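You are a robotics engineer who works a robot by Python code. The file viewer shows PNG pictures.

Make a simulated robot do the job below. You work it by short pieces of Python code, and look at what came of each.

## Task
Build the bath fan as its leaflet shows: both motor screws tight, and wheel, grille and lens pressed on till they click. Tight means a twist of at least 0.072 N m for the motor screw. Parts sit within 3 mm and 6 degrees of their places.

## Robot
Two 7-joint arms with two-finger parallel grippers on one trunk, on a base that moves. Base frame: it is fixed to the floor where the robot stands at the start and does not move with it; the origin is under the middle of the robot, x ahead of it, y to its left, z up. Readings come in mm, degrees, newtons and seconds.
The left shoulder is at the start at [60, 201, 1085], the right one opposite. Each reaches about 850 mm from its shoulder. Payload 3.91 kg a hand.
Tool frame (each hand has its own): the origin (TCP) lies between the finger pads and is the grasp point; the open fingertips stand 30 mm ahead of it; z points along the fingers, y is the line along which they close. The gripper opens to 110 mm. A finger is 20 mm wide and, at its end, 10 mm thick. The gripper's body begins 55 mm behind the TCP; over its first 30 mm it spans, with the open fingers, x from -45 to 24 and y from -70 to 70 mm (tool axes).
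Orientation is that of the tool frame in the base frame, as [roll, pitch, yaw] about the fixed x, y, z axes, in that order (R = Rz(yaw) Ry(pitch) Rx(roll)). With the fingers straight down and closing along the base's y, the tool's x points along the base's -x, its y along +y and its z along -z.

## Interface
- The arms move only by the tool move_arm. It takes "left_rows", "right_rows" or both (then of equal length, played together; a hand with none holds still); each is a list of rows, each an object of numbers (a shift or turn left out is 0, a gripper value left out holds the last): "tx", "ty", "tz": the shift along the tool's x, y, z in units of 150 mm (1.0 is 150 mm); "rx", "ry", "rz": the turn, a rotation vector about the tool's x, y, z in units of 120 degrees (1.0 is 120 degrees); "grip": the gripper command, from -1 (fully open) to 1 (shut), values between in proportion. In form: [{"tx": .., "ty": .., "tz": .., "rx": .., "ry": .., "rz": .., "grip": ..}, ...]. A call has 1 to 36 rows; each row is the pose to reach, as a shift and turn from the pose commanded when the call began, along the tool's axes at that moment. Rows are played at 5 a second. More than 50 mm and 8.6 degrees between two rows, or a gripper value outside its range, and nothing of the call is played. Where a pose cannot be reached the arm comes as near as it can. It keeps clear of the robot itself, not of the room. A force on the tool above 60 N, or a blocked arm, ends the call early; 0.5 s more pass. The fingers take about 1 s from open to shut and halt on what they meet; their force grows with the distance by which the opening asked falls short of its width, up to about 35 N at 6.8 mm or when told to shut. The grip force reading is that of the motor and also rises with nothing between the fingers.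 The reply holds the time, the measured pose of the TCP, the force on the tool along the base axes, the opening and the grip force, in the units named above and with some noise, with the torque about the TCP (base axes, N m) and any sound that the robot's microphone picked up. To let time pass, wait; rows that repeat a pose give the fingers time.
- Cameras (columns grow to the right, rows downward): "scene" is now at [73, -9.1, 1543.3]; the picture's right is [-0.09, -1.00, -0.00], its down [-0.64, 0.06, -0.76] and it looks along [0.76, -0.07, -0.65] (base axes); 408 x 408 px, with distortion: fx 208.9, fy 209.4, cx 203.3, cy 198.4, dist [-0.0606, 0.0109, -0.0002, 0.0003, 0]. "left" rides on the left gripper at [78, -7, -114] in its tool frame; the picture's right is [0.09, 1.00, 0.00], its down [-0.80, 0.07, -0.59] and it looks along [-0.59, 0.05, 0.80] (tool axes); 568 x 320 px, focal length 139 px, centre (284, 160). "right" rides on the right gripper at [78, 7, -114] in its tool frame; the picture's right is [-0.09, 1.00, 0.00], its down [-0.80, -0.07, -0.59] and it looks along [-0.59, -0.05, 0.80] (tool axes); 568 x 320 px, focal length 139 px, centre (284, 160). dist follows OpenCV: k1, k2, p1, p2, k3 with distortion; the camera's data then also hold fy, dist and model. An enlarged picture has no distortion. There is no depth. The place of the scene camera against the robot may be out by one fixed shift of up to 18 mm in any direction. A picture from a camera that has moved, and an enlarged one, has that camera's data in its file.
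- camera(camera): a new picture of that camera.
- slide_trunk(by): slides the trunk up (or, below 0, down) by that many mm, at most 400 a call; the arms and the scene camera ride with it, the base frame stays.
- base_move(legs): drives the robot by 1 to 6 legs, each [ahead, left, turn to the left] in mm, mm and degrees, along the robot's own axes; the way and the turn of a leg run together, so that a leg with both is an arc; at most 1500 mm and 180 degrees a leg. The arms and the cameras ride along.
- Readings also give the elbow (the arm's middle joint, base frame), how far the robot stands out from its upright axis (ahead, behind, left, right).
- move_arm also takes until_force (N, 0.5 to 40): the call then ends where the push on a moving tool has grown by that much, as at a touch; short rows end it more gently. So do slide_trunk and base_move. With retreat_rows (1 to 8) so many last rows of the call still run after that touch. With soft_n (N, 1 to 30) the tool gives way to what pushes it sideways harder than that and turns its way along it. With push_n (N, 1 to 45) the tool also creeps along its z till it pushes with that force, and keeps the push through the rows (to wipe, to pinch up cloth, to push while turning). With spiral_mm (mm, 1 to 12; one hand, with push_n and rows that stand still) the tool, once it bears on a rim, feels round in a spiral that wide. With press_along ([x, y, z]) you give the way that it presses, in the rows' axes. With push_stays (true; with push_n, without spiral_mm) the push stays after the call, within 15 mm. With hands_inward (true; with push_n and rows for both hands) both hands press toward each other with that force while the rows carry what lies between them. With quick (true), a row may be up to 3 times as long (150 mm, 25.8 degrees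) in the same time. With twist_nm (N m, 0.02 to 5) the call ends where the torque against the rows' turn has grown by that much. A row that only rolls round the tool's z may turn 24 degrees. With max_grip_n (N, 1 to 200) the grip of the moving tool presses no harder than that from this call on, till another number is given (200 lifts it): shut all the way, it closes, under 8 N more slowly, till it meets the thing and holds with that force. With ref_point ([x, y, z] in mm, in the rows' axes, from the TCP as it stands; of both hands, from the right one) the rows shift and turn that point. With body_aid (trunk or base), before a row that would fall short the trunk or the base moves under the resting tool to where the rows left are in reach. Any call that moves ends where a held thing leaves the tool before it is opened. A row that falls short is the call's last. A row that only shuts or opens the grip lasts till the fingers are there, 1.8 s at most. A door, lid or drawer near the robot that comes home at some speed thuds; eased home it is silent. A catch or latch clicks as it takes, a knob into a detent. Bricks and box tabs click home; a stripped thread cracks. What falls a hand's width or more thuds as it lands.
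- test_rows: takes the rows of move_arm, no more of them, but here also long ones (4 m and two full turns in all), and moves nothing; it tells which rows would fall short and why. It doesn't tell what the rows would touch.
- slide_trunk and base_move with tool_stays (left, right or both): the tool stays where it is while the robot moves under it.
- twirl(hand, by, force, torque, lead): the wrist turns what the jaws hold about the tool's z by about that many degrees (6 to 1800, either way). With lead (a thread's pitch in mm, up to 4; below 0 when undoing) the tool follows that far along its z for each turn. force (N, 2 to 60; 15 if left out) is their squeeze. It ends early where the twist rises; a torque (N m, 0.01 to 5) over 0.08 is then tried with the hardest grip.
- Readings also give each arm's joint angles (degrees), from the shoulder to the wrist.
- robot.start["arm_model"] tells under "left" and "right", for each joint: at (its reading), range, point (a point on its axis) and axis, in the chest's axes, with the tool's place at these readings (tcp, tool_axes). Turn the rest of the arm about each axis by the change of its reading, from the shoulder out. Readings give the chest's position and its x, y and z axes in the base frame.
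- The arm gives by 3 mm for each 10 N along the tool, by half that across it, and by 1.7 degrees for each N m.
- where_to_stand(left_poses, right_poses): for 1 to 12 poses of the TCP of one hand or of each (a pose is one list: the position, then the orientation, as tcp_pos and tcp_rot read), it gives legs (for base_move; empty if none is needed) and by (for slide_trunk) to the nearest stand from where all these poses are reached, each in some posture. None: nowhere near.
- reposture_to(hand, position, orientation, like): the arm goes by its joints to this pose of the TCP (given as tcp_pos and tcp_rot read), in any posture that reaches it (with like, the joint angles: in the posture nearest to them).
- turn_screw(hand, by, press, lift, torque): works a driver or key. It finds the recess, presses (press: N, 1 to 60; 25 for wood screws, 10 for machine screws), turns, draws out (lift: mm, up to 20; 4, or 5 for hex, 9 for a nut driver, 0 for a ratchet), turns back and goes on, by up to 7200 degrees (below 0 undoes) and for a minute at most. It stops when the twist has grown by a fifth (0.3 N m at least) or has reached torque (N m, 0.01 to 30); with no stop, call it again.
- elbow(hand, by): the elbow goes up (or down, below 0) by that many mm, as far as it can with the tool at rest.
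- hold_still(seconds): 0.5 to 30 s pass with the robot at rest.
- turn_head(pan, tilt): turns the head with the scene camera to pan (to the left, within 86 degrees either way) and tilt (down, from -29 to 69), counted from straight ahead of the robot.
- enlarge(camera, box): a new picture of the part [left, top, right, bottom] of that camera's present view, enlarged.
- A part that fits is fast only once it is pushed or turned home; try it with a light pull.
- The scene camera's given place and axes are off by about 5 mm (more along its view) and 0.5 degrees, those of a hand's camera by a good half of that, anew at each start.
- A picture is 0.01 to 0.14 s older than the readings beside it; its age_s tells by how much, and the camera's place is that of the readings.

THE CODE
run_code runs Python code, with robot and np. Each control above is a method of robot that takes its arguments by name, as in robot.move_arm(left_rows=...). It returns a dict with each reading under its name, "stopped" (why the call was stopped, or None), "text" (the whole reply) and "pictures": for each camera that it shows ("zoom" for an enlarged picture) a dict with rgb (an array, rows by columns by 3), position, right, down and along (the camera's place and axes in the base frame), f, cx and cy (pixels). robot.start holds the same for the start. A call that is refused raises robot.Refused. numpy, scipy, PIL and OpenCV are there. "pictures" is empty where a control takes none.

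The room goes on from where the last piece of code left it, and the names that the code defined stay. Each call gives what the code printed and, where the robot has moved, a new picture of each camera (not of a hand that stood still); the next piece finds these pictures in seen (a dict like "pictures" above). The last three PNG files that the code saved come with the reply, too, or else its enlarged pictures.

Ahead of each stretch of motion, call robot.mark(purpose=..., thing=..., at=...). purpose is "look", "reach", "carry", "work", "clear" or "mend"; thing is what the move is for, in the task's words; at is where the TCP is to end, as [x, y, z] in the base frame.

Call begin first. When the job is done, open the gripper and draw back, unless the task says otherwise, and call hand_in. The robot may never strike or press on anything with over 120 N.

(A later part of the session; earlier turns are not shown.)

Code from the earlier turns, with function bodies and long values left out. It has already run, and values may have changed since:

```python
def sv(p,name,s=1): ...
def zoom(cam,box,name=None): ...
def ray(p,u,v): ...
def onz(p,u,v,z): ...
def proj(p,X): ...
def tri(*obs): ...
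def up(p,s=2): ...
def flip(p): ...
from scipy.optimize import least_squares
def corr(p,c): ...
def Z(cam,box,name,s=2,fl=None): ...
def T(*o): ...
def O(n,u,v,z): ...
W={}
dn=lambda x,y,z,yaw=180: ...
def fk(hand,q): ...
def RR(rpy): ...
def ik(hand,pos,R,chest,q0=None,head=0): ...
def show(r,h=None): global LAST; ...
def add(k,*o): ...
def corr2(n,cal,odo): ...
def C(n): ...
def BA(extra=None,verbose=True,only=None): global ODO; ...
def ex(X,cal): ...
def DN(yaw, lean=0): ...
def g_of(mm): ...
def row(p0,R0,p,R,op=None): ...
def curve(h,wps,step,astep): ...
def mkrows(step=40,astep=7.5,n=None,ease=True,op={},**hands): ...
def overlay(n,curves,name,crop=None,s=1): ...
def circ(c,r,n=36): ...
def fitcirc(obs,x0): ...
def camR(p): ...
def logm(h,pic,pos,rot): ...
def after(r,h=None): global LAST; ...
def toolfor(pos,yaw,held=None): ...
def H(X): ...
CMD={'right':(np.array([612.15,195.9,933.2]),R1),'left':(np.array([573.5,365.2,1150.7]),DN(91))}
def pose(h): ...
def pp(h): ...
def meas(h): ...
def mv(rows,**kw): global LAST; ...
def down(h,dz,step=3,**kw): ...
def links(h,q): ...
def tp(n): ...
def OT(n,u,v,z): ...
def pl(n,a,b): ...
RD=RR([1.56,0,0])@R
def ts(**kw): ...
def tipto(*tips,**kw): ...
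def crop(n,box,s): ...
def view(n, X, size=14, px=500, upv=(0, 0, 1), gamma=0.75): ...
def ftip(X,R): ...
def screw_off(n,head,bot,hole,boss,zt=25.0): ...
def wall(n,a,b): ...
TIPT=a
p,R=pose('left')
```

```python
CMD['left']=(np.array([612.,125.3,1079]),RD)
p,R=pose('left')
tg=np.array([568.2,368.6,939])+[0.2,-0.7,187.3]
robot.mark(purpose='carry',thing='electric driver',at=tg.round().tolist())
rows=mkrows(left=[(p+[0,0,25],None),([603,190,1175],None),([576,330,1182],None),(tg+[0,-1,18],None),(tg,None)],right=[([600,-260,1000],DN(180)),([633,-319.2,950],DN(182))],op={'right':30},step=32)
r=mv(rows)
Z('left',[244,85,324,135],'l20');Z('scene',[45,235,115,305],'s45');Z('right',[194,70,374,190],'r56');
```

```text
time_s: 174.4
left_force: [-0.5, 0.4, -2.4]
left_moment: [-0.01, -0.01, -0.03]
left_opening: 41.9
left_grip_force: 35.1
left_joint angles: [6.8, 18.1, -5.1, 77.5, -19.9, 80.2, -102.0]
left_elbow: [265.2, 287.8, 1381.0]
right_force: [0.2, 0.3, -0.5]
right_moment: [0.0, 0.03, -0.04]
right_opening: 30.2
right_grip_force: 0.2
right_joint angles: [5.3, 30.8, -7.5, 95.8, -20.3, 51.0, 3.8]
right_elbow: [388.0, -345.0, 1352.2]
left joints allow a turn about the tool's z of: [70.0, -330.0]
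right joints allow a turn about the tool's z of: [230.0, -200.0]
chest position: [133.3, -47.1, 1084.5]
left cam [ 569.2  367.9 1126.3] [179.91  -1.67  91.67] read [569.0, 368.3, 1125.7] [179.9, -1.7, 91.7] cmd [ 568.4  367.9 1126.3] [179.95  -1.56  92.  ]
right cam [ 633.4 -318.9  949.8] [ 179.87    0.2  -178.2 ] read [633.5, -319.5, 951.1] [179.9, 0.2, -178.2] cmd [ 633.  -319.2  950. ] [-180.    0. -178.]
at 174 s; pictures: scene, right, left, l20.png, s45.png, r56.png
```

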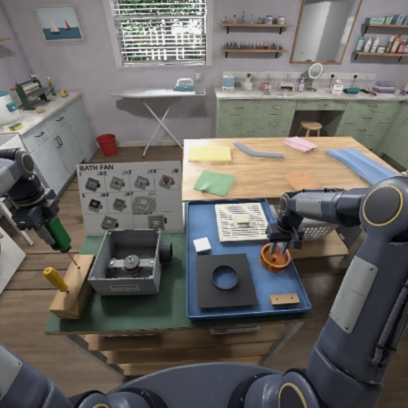

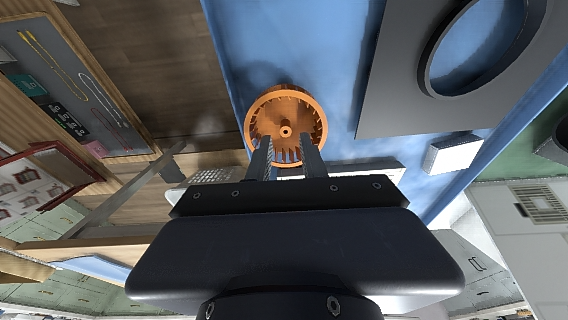

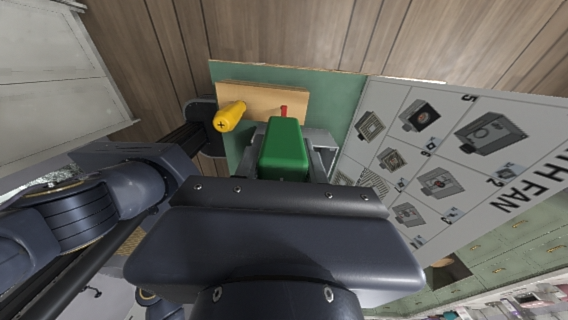

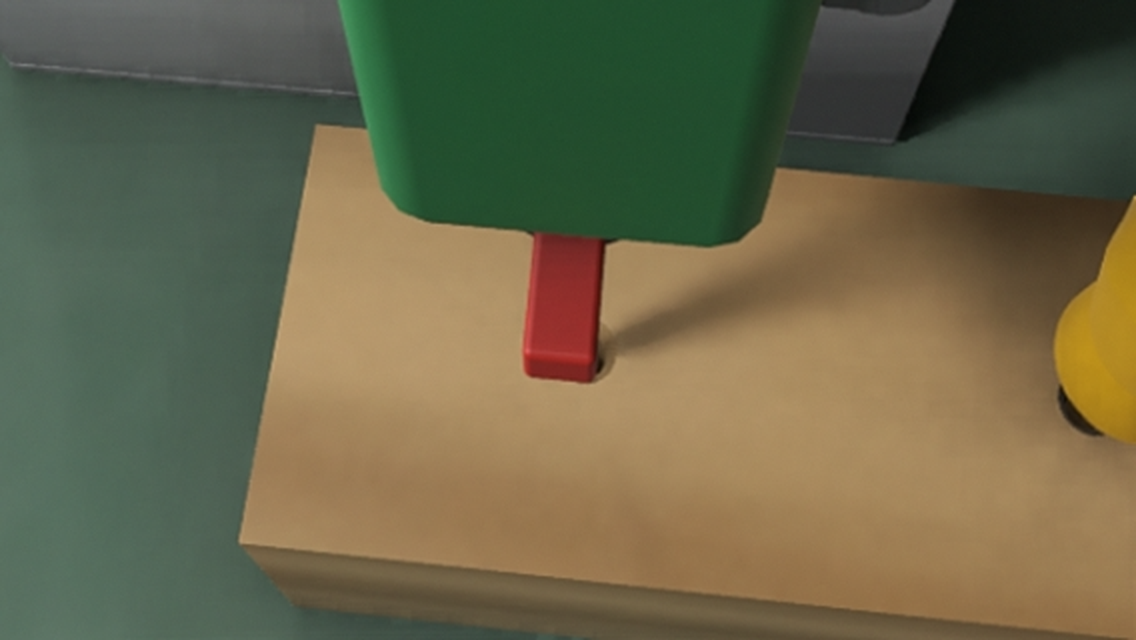

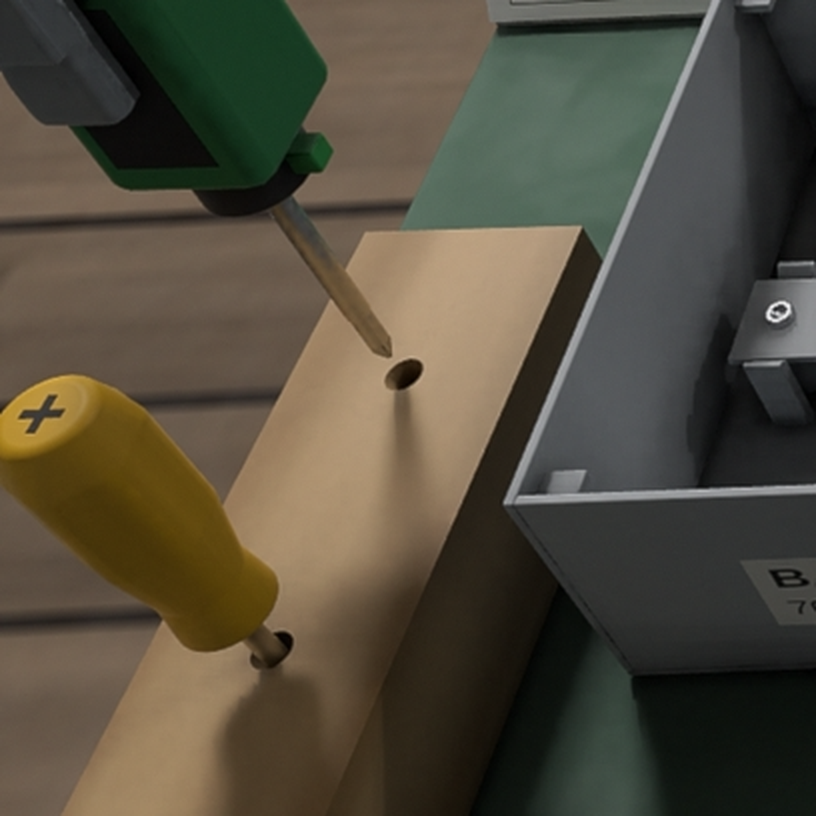

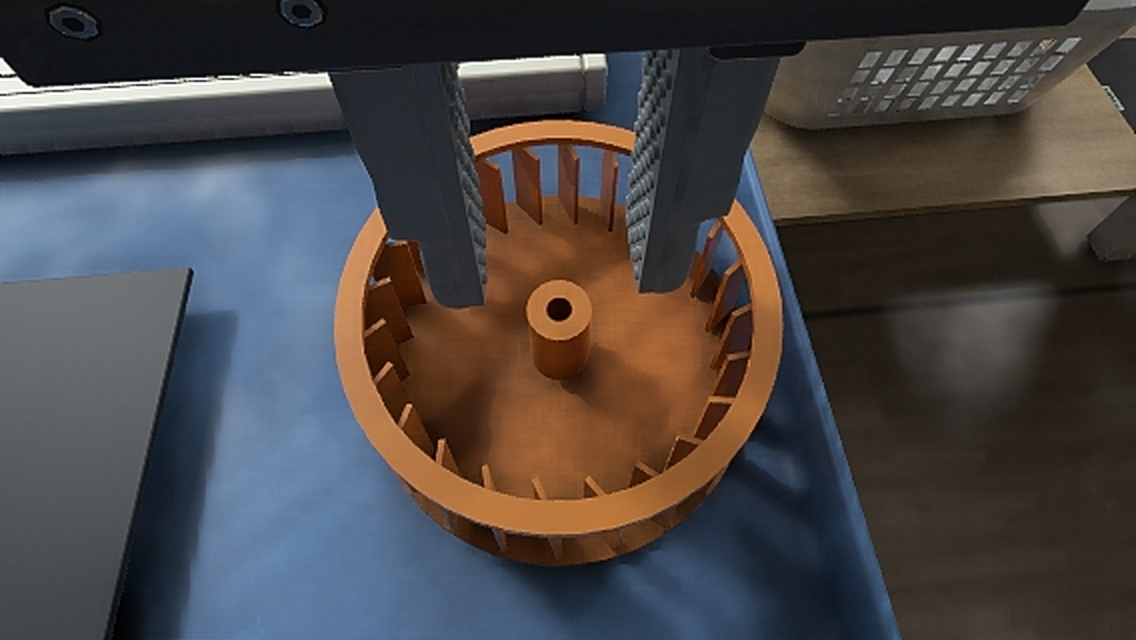

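```python
d1=RD@(OT('l20',584,350,195.5)-TIPT);print(d1)
for dz in (6,7,8,9): print(O('s45',404,374,930)-O('s45',389,356,930+dz))
print('hub',O('r56',559,309,895.3),OT('r56',559,309,55),tp('r56')[0])
p,R=pose('left')
robot.mark(purpose='carry',thing='electric driver',at=[567,367,1053])
r=mv(mkrows(left=[(p+[-1.2,-0.8,-7],None),(p+[-1.2,-0.8,-77],None)],step=5,ease=False),until_force=3.5)
Z('scene',[45,235,115,305],'s46');
```

```text
[-1.50582162 -0.85208412 -8.02617173]
[-2.5 -3.4 -6. ]
[-1.9 -2.7 -7. ]
[-1.3 -2.  -8. ]
[-0.7 -1.3 -9. ]
hub [ 633.1 -319.1  895.3] [ 0.28 -0.26 55.  ] [ 633.44920648 -318.94156373  949.82102373]
time_s: 178.3
left_force: [0.7, -0.6, -2.2]
left_moment: [-0.11, 0.04, 0.0]
left_opening: 41.9
left_grip_force: 34.9
left_joint angles: [9.7, 21.2, -5.9, 85.9, -20.0, 68.1, -101.4]
left_elbow: [283.2, 291.8, 1371.5]
left joints allow a turn about the tool's z of: [80.0, -330.0]
chest position: [133.4, -47.2, 1084.4]
stopped in row 16 (left hand): the force on the tool changed by as much as was asked; the commanded pose now lies on the row's line, as far along as the tool got
left cam [ 568.3  368.6 1052.3] [179.99  -1.42  91.76] read [568.0, 368.7, 1054.0] [179.9, -1.4, 91.7] cmd [ 567.2  367.1 1053.1] [179.95  -1.56  92.  ]
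at 178 s; pictures: scene, left, s46.png
```

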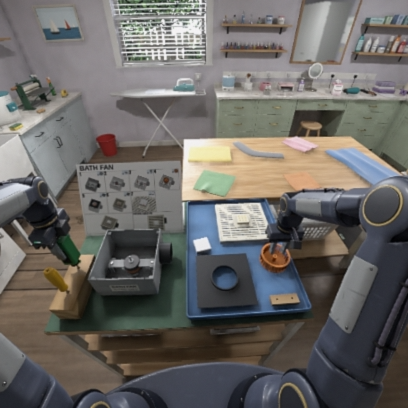

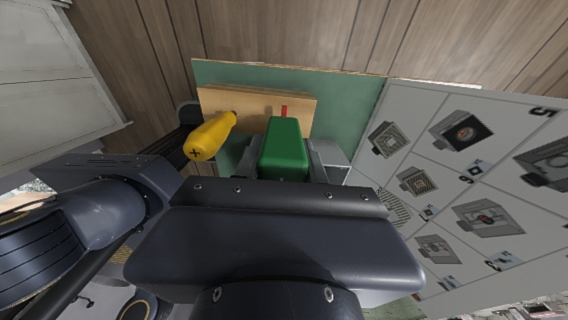

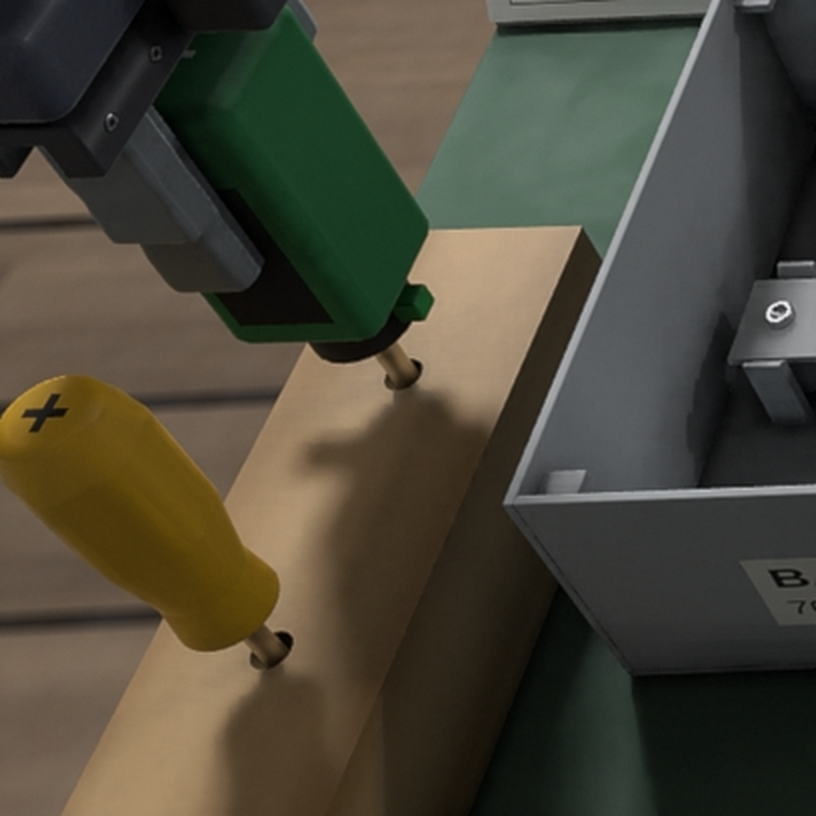

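```python
robot.mark(purpose='clear',thing='electric driver',at=[567,367,1160])
r=mv({'left_rows':[{'grip':g_of(80)}]})
p,R=pose('left');pr,Rr=pose('right')
GW=np.array([633.2,-319.1,902.5])
robot.mark(purpose='reach',thing='wheel',at=GW.round().tolist())
r=mv(mkrows(left=[(p+[0,0,107],None)],right=[(GW,None)],step=28))
r=mv({'right_rows':[{'grip':1}]})
Z('right',[194,70,374,190],'r57');Z('left',[224,110,344,185],'l21');Z('scene',[88,215,178,305],'s47');
```

```text
time_s: 179.0
left_force: [0.7, -0.1, -0.7]
left_mean force: [-0.03, -0.02, -0.65]
left_moment: [0.0, -0.02, 0.0]
left_opening: 79.8
left_grip_force: 0.0
left_joint angles: [9.6, 21.2, -5.8, 85.9, -20.0, 68.2, -101.3]
left_elbow: [283.2, 291.8, 1371.5]
left joints allow a turn about the tool's z of: [80.0, -330.0]
chest position: [133.2, -47.3, 1084.5]
left cam [ 568.9  367.9 1054.5] [180.    -1.38  91.8 ] read [567.7, 368.2, 1054.3] [179.9, -1.4, 91.7] cmd [ 567.2  367.1 1053.1] [179.95  -1.56  92.  ]
time_s: 180.7
left_force: [0.2, 0.2, -0.5]
left_moment: [-0.01, -0.01, -0.02]
left_opening: 79.8
left_grip_force: 0.1
left_joint angles: [6.0, 17.4, -4.1, 72.5, -19.9, 86.3, -102.3]
left_elbow: [262.3, 287.5, 1386.2]
right_force: [0.9, -0.5, 0.1]
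right_moment: [-0.01, -0.01, 0.0]
right_opening: 30.2
right_grip_force: 0.0
right_joint angles: [6.8, 36.3, -8.3, 97.0, -21.0, 44.0, 4.4]
right_elbow: [414.7, -340.7, 1333.3]
left joints allow a turn about the tool's z of: [70.0, -330.0]
right joints allow a turn about the tool's z of: [230.0, -200.0]
chest position: [133.2, -47.3, 1084.5]
left cam [ 569.1  367.1 1160.5] [179.83  -1.36  91.74] read [568.2, 367.7, 1160.9] [179.9, -1.4, 91.7] cmd [ 567.2  367.1 1160.1] [179.95  -1.56  92.  ]
right cam [ 632.7 -318.1  901.8] [ 1.7994e+02  1.7000e-01 -1.7813e+02] read [633.4, -318.8, 902.7] [179.9, 0.1, -178.2] cmd [ 633.2 -319.1  902.5] [-180.    0. -178.]
time_s: 181.4
right_force: [-0.2, 0.9, -0.3]
right_mean force: [0.01, 0.08, 0.09]
right_moment: [-0.01, 0.01, 0.01]
right_opening: 14.9
right_grip_force: 34.7
right_joint angles: [6.8, 36.4, -8.4, 97.0, -21.1, 44.0, 4.4]
right_elbow: [415.1, -343.2, 1330.6]
right joints allow a turn about the tool's z of: [230.0, -200.0]
chest position: [133.2, -47.3, 1084.5]
right cam [ 632.9 -318.9  903. ] [-1.7993e+02  7.0000e-02 -1.7822e+02] read [633.1, -317.6, 902.6] [180.0, 0.1, -178.2] cmd [ 633.2 -319.1  902.5] [-180.    0. -178.]
at 181 s; pictures: scene, right, left, r57.png, l21.png, s47.png
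```

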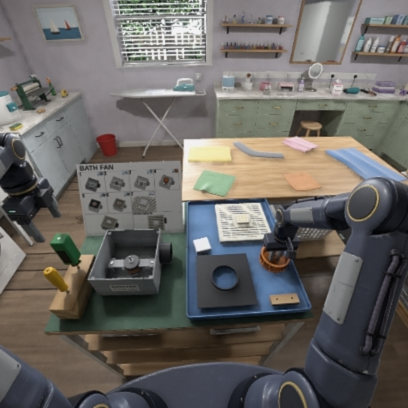

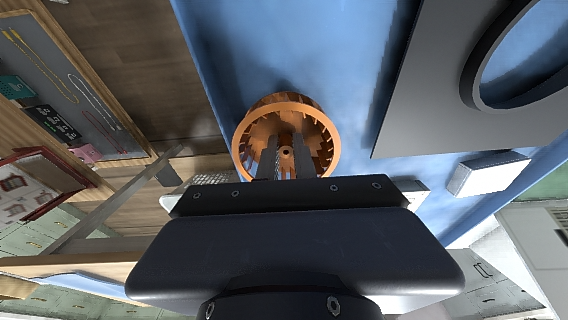

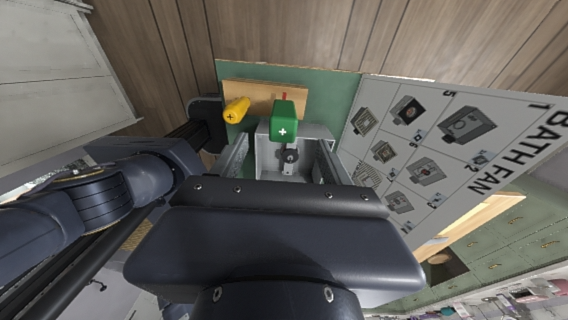

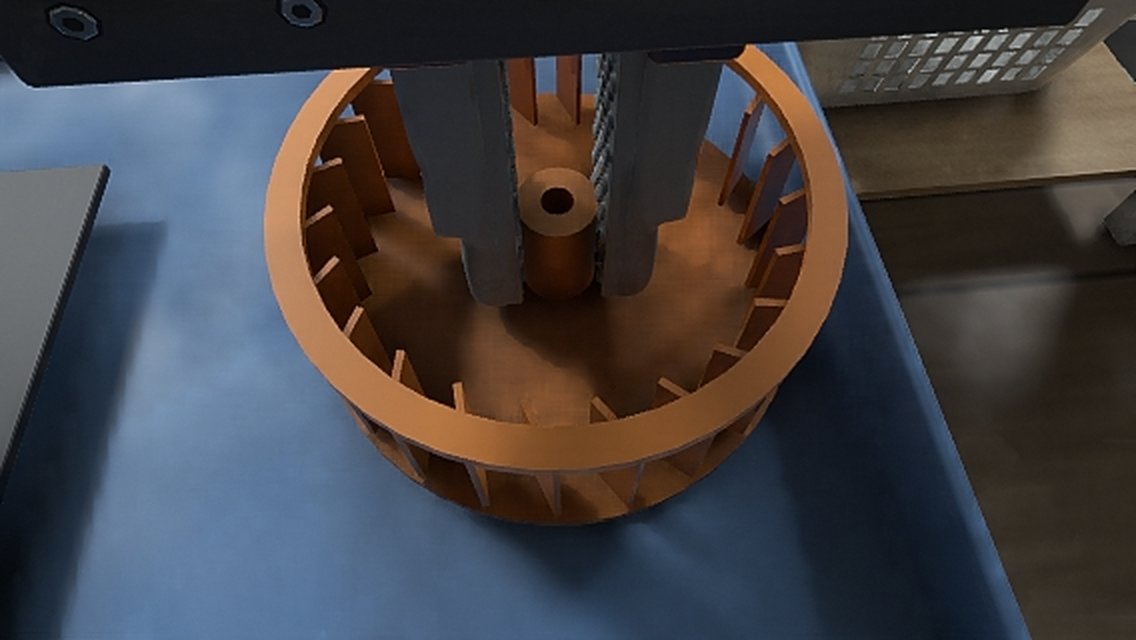

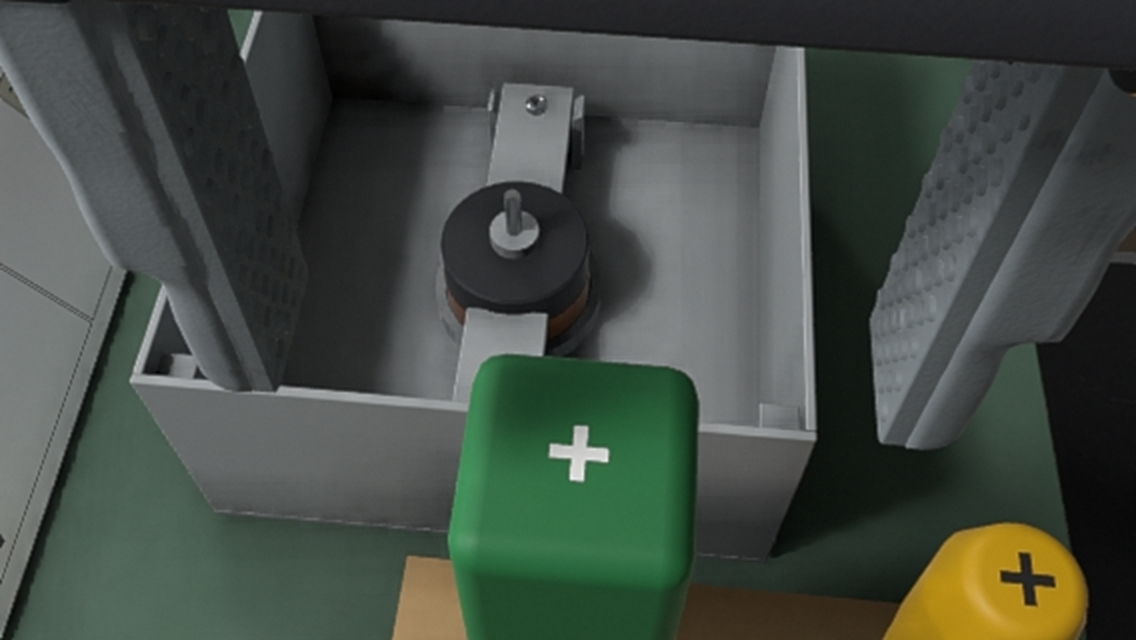

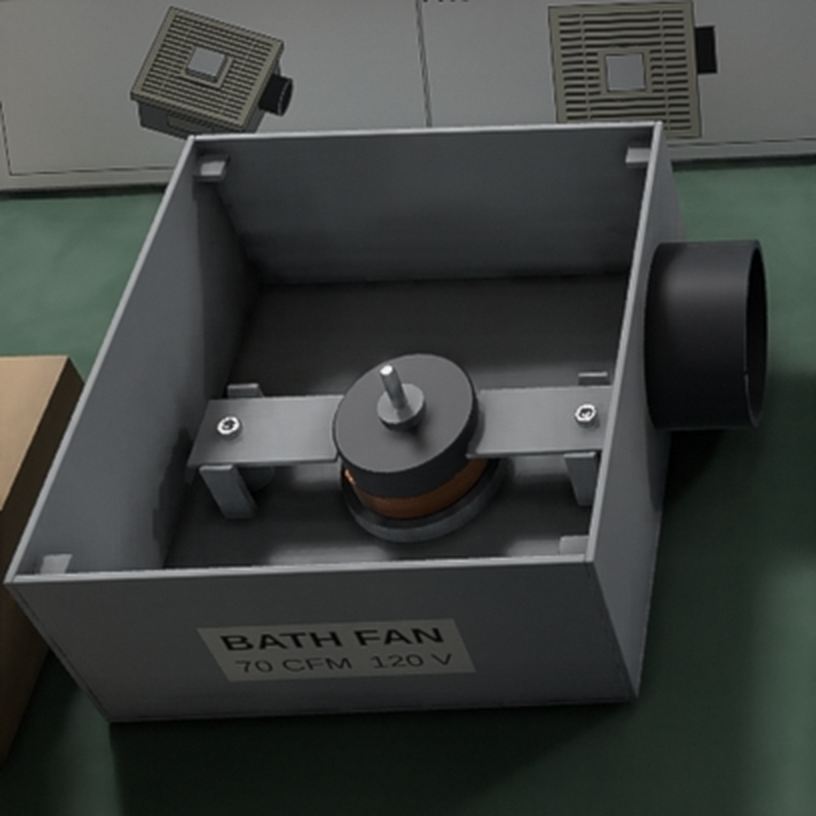

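```python
cs=[O('s47',4,582,965.8),O('s47',594,562,965.8),O('s47',662,122,965.8),O('s47',189,136,965.8)]
print(cs,np.mean(cs,0),np.degrees(np.arctan2(*(cs[2]+cs[3]-cs[0]-cs[1])[1::-1])),np.degrees(np.arctan2(*(cs[0]+cs[3]-cs[2]-cs[1])[1::-1])))
print('left',O('l21',130,381,965.8),O('l21',817,439,965.8))
print('shaft',T(('l21',511,194),('s47',387,370)),'collar',T(('l21',514,231),('s47',401,403)),'screwR',T(('l21',536,102),('s47',586,412)))
print(O('s47',228,425,901.5),O('s47',586,412,901.5))
print('hub in tool',OT('r57',557,201,7.3))
print('stand hole',O('s45',404,374,930.1))
```

```text
[array([506.5, 298.2, 965.8]), array([511.5,  98.3, 965.8]), array([710.5, 104.4, 965.8]), array([705.2, 304. , 965.8])] [608.425 201.225 965.8  ] 1.7138959041133581 91.47688565640883
left [706.5 304.4 965.8] [506.9 298.5 965.8]
shaft (array([610. , 202.2, 935.1]), [0.3, 0.3]) collar (array([609.9, 202.1, 911.8]), [0.1, 0.1]) screwR (array([611.8, 129.7, 901.1]), [0.1, 0.1])
[607.1 274.  901.5] [611.4 129.6 901.5]
hub in tool [ 0.05 -0.34  7.3 ]
stand hole [568.4 368.3 930.1]
at 181 s; pictures: none, as the robot has not moved
```

```python
tg=np.array([609.8,201.8,984])
robot.mark(purpose='carry',thing='wheel',at=tg.round().tolist())
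rows=mkrows(right=[(GW+[0,2,35],None),([622,-80,1022],None),([612,150,1032],None),(tg+[0,-4,24],None),(tg,None)],step=38)
print(robot.test_rows(**rows)['text'])
r=mv(rows)
Z('right',[114,0,454,190],'r58');Z('left',[224,110,344,185],'l22');Z('scene',[88,215,178,305],'s48');
```

```text
every row is in reach
time_s: 186.0
right_force: [-0.5, -0.9, -0.1]
right_moment: [0.02, 0.02, -0.02]
right_opening: 14.9
right_grip_force: 35.0
right_joint angles: [-43.8, 74.3, 0.3, 40.9, -15.0, 79.2, 51.5]
right_elbow: [425.2, -47.6, 1246.4]
right joints allow a turn about the tool's z of: [130.0, -230.0]
chest position: [132.4, -46.1, 1084.2]
right cam [612.  202.4 984.8] [ 1.7999e+02  7.0000e-02 -1.7812e+02] read [612.2, 202.1, 983.7] [180.0, 0.1, -178.2] cmd [609.8 201.8 984. ] [-180.    0. -178.]
at 186 s; pictures: scene, right, r58.png, l22.png, s48.png
```

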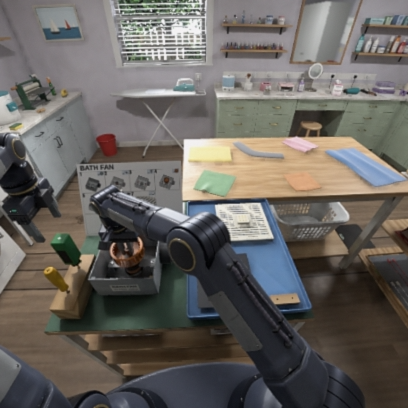

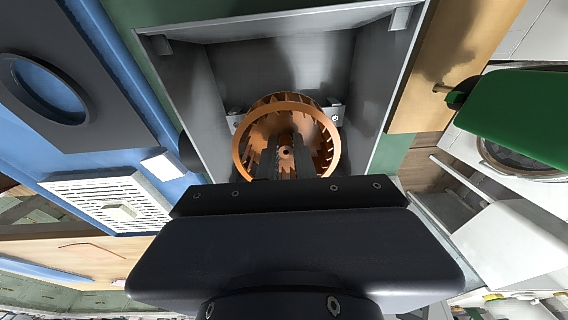

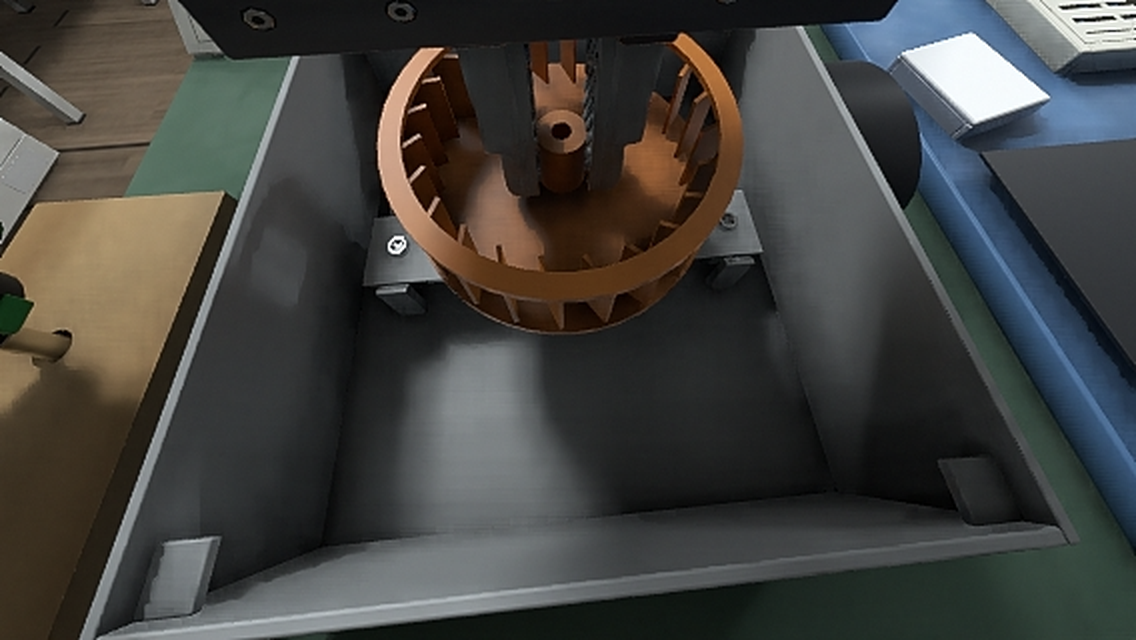

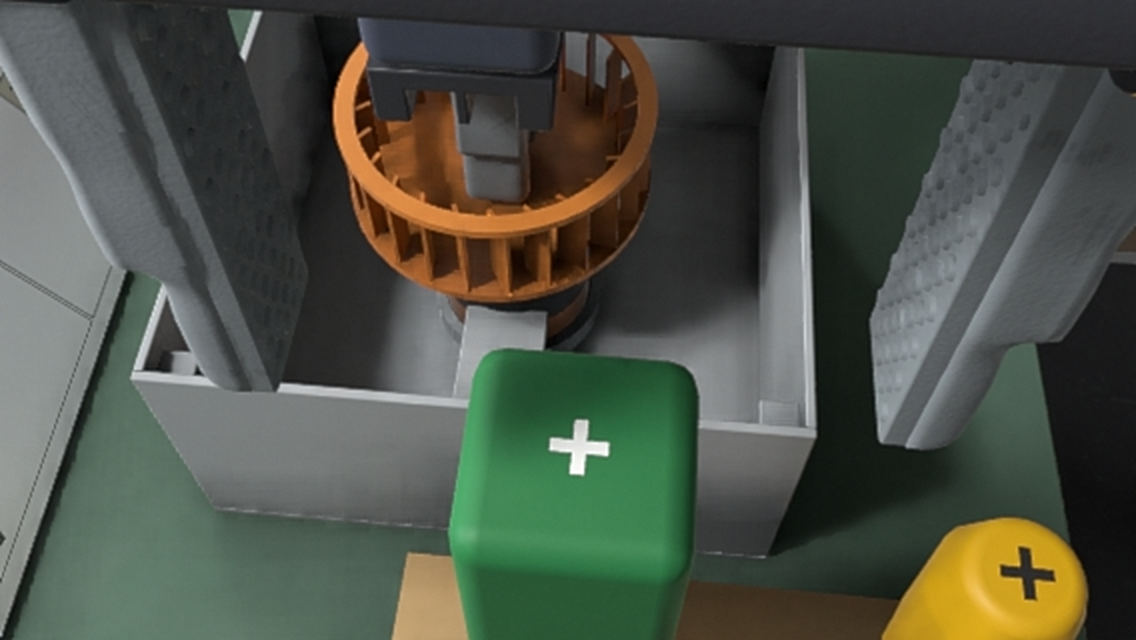

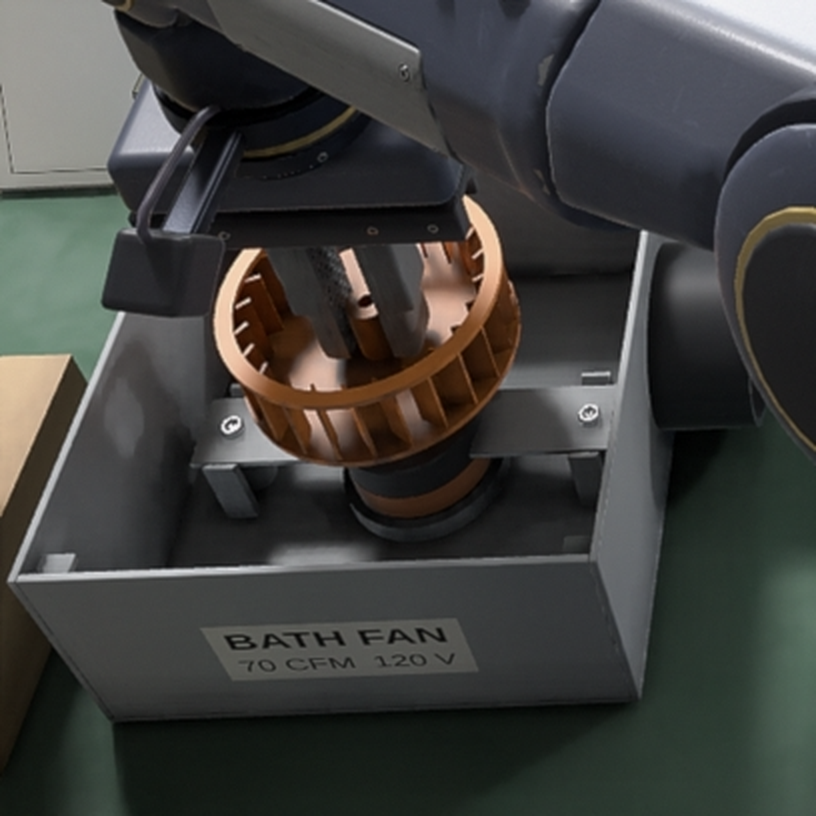

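```python
a=O('r58',397,244,901.5);b=O('r58',729,220,901.5);p,R=tp('r58');hb=p+R@OT('r58',561,130,7.3)
print('right cam',a,b,(a+b)/2,np.linalg.norm(a-b),'hub',hb,OT('r58',561,130,7.3))
a=O('s48',232,425,901.5);b=O('s48',589,412,901.5);print('scene',(a+b)/2,'hub',O('s48',364,301,977))
print('shaft vs screws (s47)',O('s47',387,370,935.1)-(O('s47',228,425,901.5)+O('s47',586,412,901.5))/2,O('s47',401,403,911.8)-(O('s47',228,425,901.5)+O('s47',586,412,901.5))/2)
print('left cam ring',O('l22',333,110,985.5),O('l22',658,105,985.5),O('l22',492,237,985.5),'corners',O('l22',131,377,965.8),O('l22',817,436,965.8))
print(T(('r58',561,130),('s48',364,301)),T(('r58',397,244),('s48',232,425)),T(('r58',729,220),('s48',589,412)))
```

```text
right cam [607.4 273.1 901.5] [610.8 128.8 901.5] [609.1  200.95 901.5 ] 144.34004988221392 hub [612.19116984 201.94233534 977.4888993 ] [-0.14 -0.48  7.3 ]
scene [609.  201.4 901.5] hub [611.8 202.9 977. ]
shaft vs screws (s47) [ 0.35  0.5  33.6 ] [ 0.55  0.4  10.3 ]
left cam ring [662.7 213.4 985.5] [559.3 198.6 985.5] [604.3 255.7 985.5] corners [704.6 304.5 965.8] [505.1 298.9 965.8]
(array([610.7, 202. , 979.2]), [0.4, 0.4]) (array([607.8, 273.9, 900. ]), [0.2, 0.2]) (array([610.4, 129.2, 902.6]), [0.1, 0.1])
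at 186 s; pictures: none, as the robot has not moved
```

```python
p,R=pose('right')
robot.mark(purpose='carry',thing='wheel',at=[607,201,951])
r=mv(mkrows(right=[(p+[-2.4,-0.8,-5],None),(p+[-2.4,-0.8,-36],None)],step=2.5,ease=False),until_force=6)
Z('right',[114,0,454,190],'r59');Z('scene',[88,215,178,305],'s49');
```

```text
time_s: 189.8
right_force: [-2.4, 3.2, -0.6]
right_moment: [0.06, -0.05, 0.0]
right_opening: 14.9
right_grip_force: 35.3
right_joint angles: [-43.2, 75.4, 0.1, 44.7, -15.1, 74.1, 52.1]
right_elbow: [428.8, -45.0, 1238.6]
right joints allow a turn about the tool's z of: [130.0, -240.0]
chest position: [132.2, -45.7, 1084.1]
heard: snap
stopped in row 15 (right hand): the force on the tool changed by as much as was asked; the commanded pose now lies on the row's line, as far along as the tool got
right cam [609.6 201.8 950.6] [ 1.7985e+02  1.4000e-01 -1.7811e+02] read [608.1, 202.2, 949.7] [179.9, 0.1, -178.1] cmd [607.4 201.  950.2] [-180.    0. -178.]
at 190 s; pictures: scene, right, r59.png, s49.png
```

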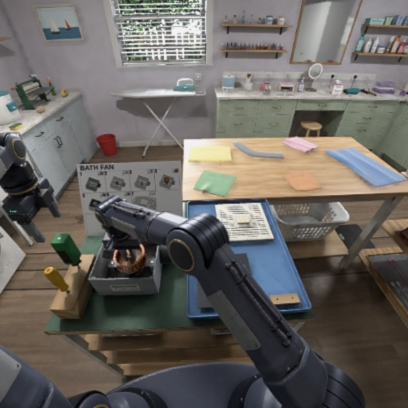

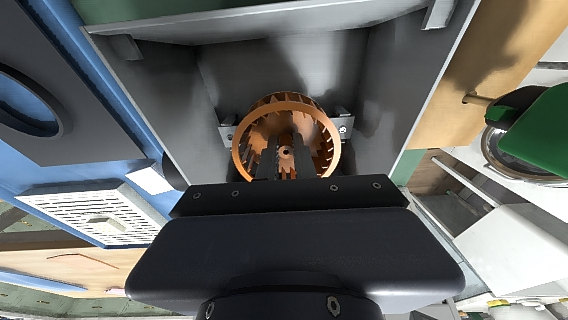

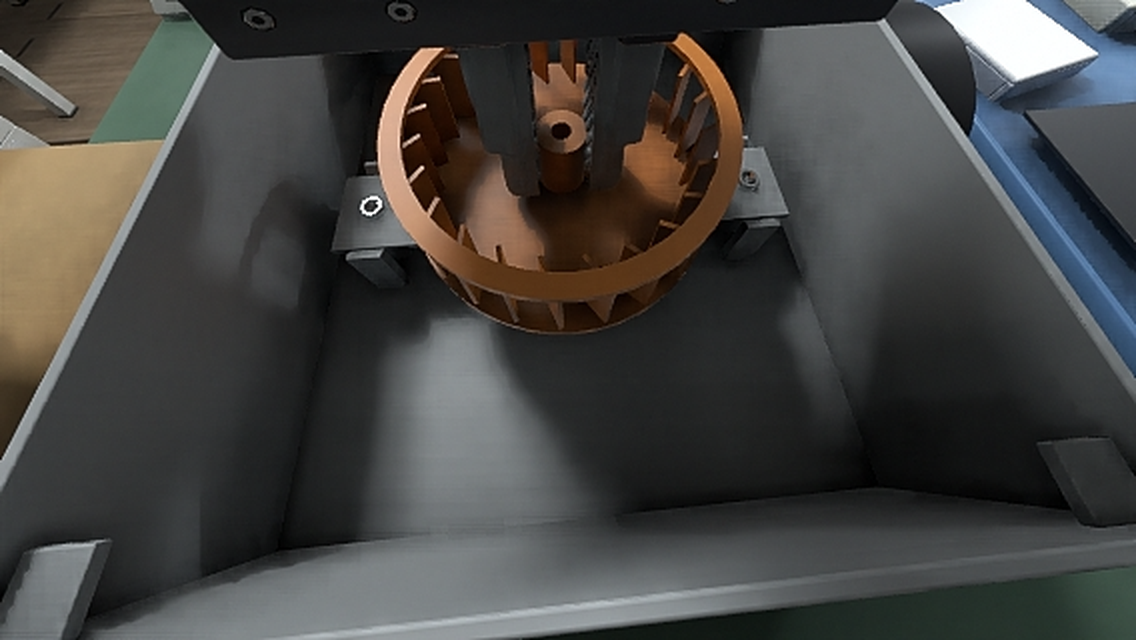

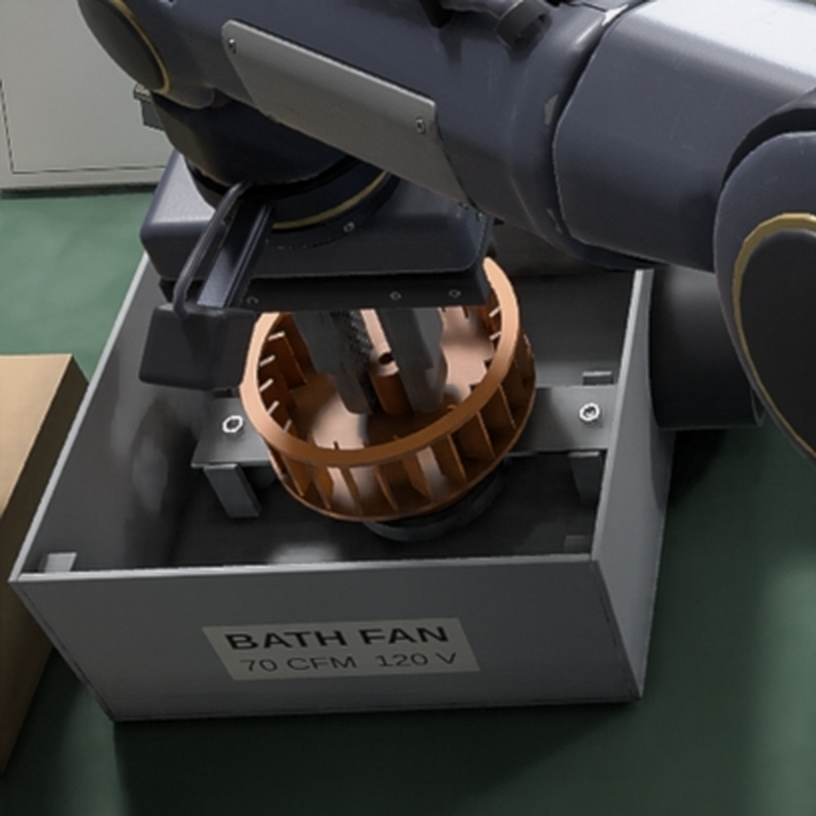

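```python
p,R=pose('right')
robot.mark(purpose='work',thing='wheel',at=(p+[0,0,2]).round().tolist())
d=row(p,R,p+[0,0,1.8],R)
r=mv({'right_rows':[d,d,d]})
Z('right',[114,0,454,190],'r60');
```

```text
time_s: 190.5
right_force: [-2.6, 3.5, -3.6]
right_mean force: [-1.58, 3.98, -3.12]
right_moment: [0.08, -0.12, -0.01]
right_opening: 14.9
right_grip_force: 34.9
right_joint angles: [-43.2, 75.4, 0.1, 44.7, -15.1, 74.1, 52.1]
right_elbow: [428.8, -45.0, 1238.6]
right joints allow a turn about the tool's z of: [130.0, -240.0]
chest position: [132.4, -45.7, 1084.1]
right cam [609.6 201.8 950.6] [ 1.7987e+02  1.3000e-01 -1.7811e+02] read [608.1, 202.2, 949.7] [179.9, 0.1, -178.1] cmd [607.4 201.  952. ] [-180.    0. -178.]
at 191 s; pictures: scene, r60.png
```

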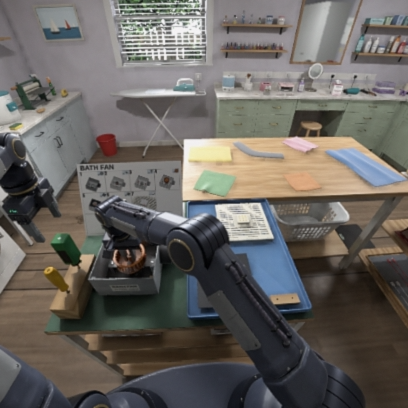

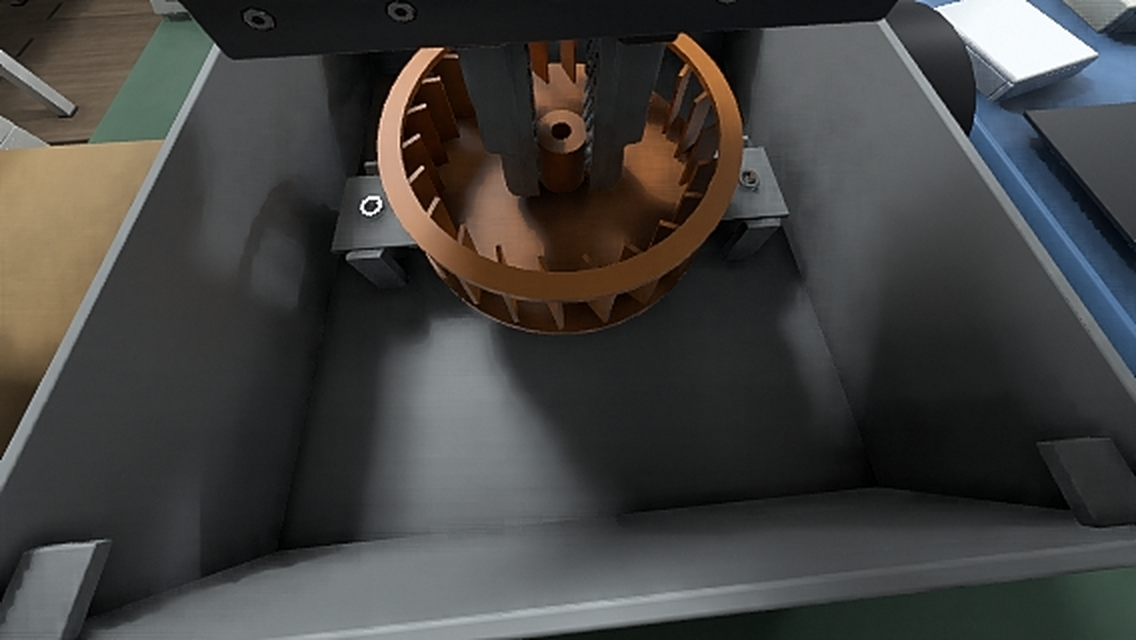

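```python
robot.mark(purpose='clear',thing='wheel',at=[607,195,1015])
r=mv({'right_rows':[{'grip':g_of(28)}]})
CMD['right']=(np.array([609.6,200.8,951.3]),DN(181.9,0.1))
p,R=pose('right')
tg=np.array([559.2,-126.5,945])
robot.mark(purpose='reach',thing='inlet plate',at=tg.round().tolist())
rows=mkrows(right=[(p+[0,0,45],None),([600,140,1025],None),([570,-40,1010],DN(182.6)),(tg,None)],step=36)
for i,d in enumerate(rows['right_rows']):
    if i>=3: d['grip']=-1
r=mv(rows)
Z('right',[114,0,454,190],'r61');Z('scene',[88,215,178,305],'s50');Z('left',[224,110,344,185],'l23');
```

```text
time_s: 191.7
right_force: [0.7, 0.6, -0.4]
right_mean force: [-0.56, 0.11, 0.21]
right_moment: [0.01, -0.02, -0.02]
right_opening: 27.6
right_grip_force: 0.2
right_joint angles: [-43.3, 75.6, 0.0, 44.4, -15.1, 74.4, 52.1]
right_elbow: [426.6, -42.6, 1240.5]
right joints allow a turn about the tool's z of: [130.0, -240.0]
chest position: [132.5, -46.1, 1084.2]
right cam [609.6 202.  950.5] [ 1.7994e+02  8.0000e-02 -1.7810e+02] read [608.1, 202.4, 949.7] [179.9, 0.0, -178.2] cmd [607.4 201.  952. ] [-180.    0. -178.]
time_s: 195.5
right_force: [-0.4, 0.0, -0.9]
right_moment: [0.0, -0.01, -0.02]
right_opening: 109.6
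right_grip_force: 0.0
right_joint angles: [-22.2, 33.4, -7.5, 109.6, -21.7, 44.8, 34.5]
right_elbow: [382.6, -262.2, 1374.8]
right joints allow a turn about the tool's z of: [210.0, -240.0]
chest position: [130.9, -47.5, 1084.3]
right cam [ 558.3 -126.4  946.6] [ 1.7994e+02 -8.0000e-02 -1.7751e+02] read [558.3, -126.6, 945.4] [-180.0, -0.1, -177.5] cmd [ 559.2 -126.5  945. ] [ 180.     0.  -177.4]
at 196 s; pictures: scene, right, r61.png, s50.png, l23.png
```

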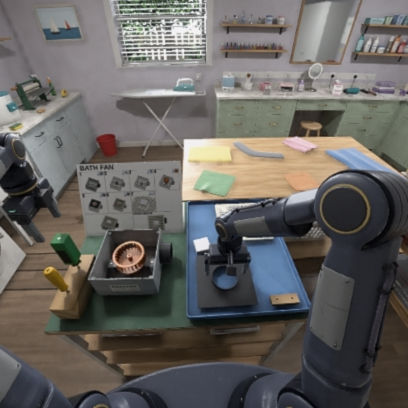

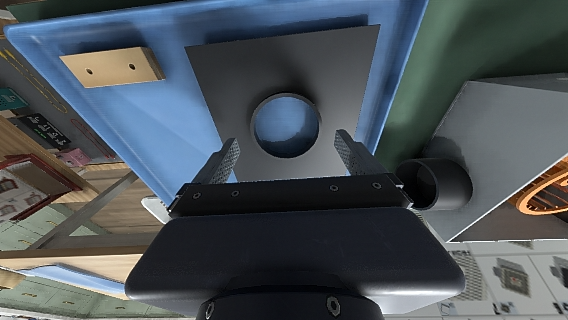

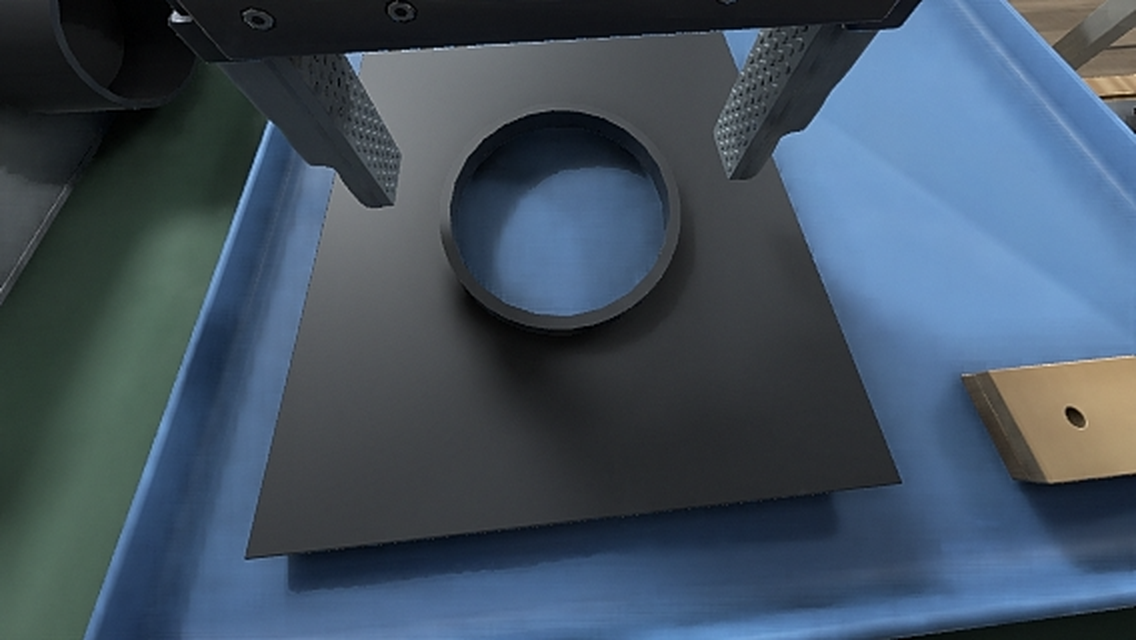

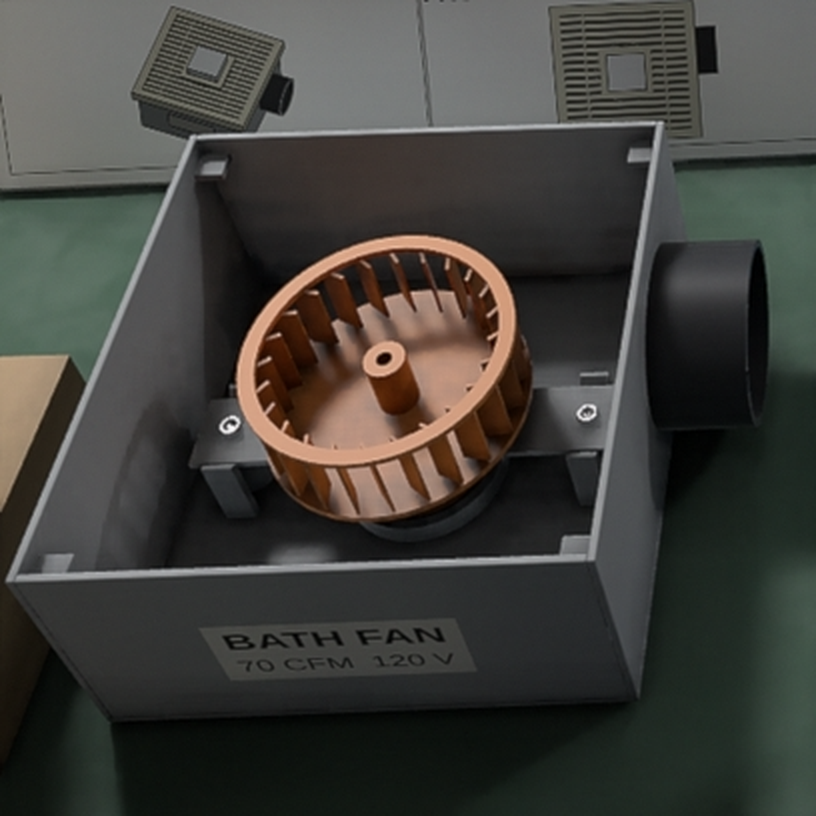

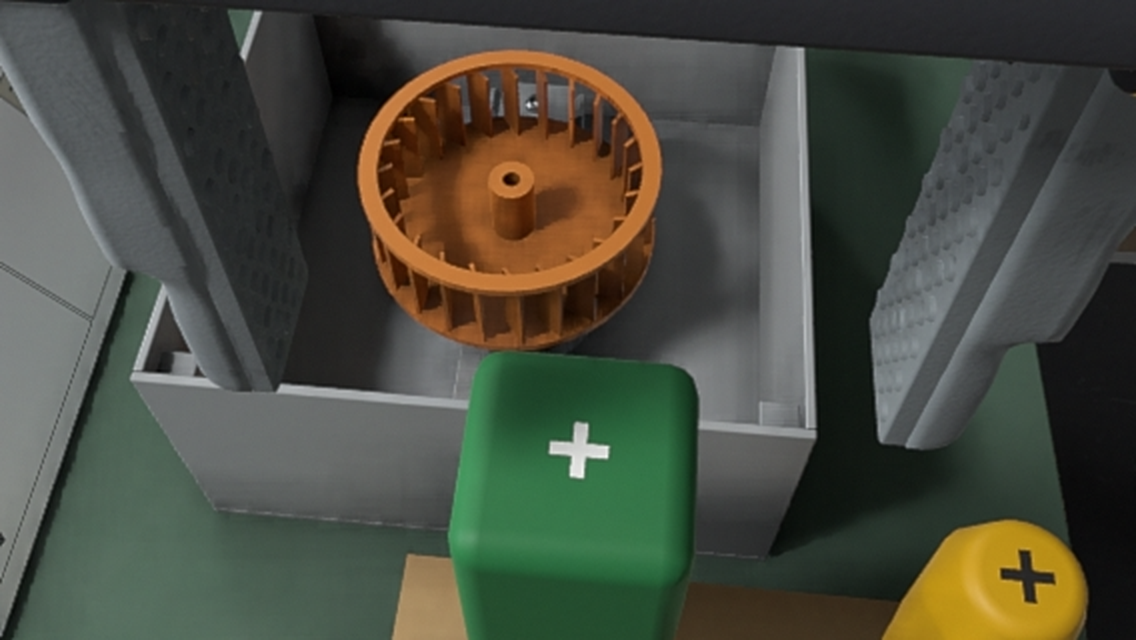

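```python
print('hub',T(('l23',511,179),('s50',384,358)))
a=O('r61',246,558,878.4);b=O('r61',902,483,878.4);print(a,b,np.linalg.norm(a-b),np.degrees(np.arctan2(*(a-b)[1::-1])),tp('r61')[0])
uv=[(441,225),(680,205),(555,101),(562,329),(470,295),(650,287)]
def circz(n,uv,z):
    Q=np.array([onz(C(n),u,v,z)[:2] for u,v in uv]);s=least_squares(lambda x:np.linalg.norm(Q-x[:2],axis=1)-x[2],[*Q.mean(0),40]);return s.x.round(1),s.fun.round(1)
print(circz('r61',uv,889.7))
print('tab top',T(('r58',221,537),('s48',77,555)),T(('r58',939,459),('s48',565,537)))
Z('left',[375,80,450,125],'l24');Z('scene',[82,193,118,218],'s51');
```

```text
hub (array([608.7, 202. , 943.5]), [0.6, 0.6])
[458.7 -34.4 878.4] [ 467.5 -225.9  878.4] 191.70208658228006 92.63106216153481 [ 558.28947458 -126.43701299  946.6052296 ]
(array([ 559.2, -125.8,   47. ]), array([-0.8, -0. ,  0.3,  0.3,  0.7, -0.5]))
tab top (array([521.7, 283.6, 954.8]), [0.7, 0.7]) (array([527.1, 114.2, 954.7]), [0.2, 0.2])
at 196 s; pictures: l24.png, s51.png
```

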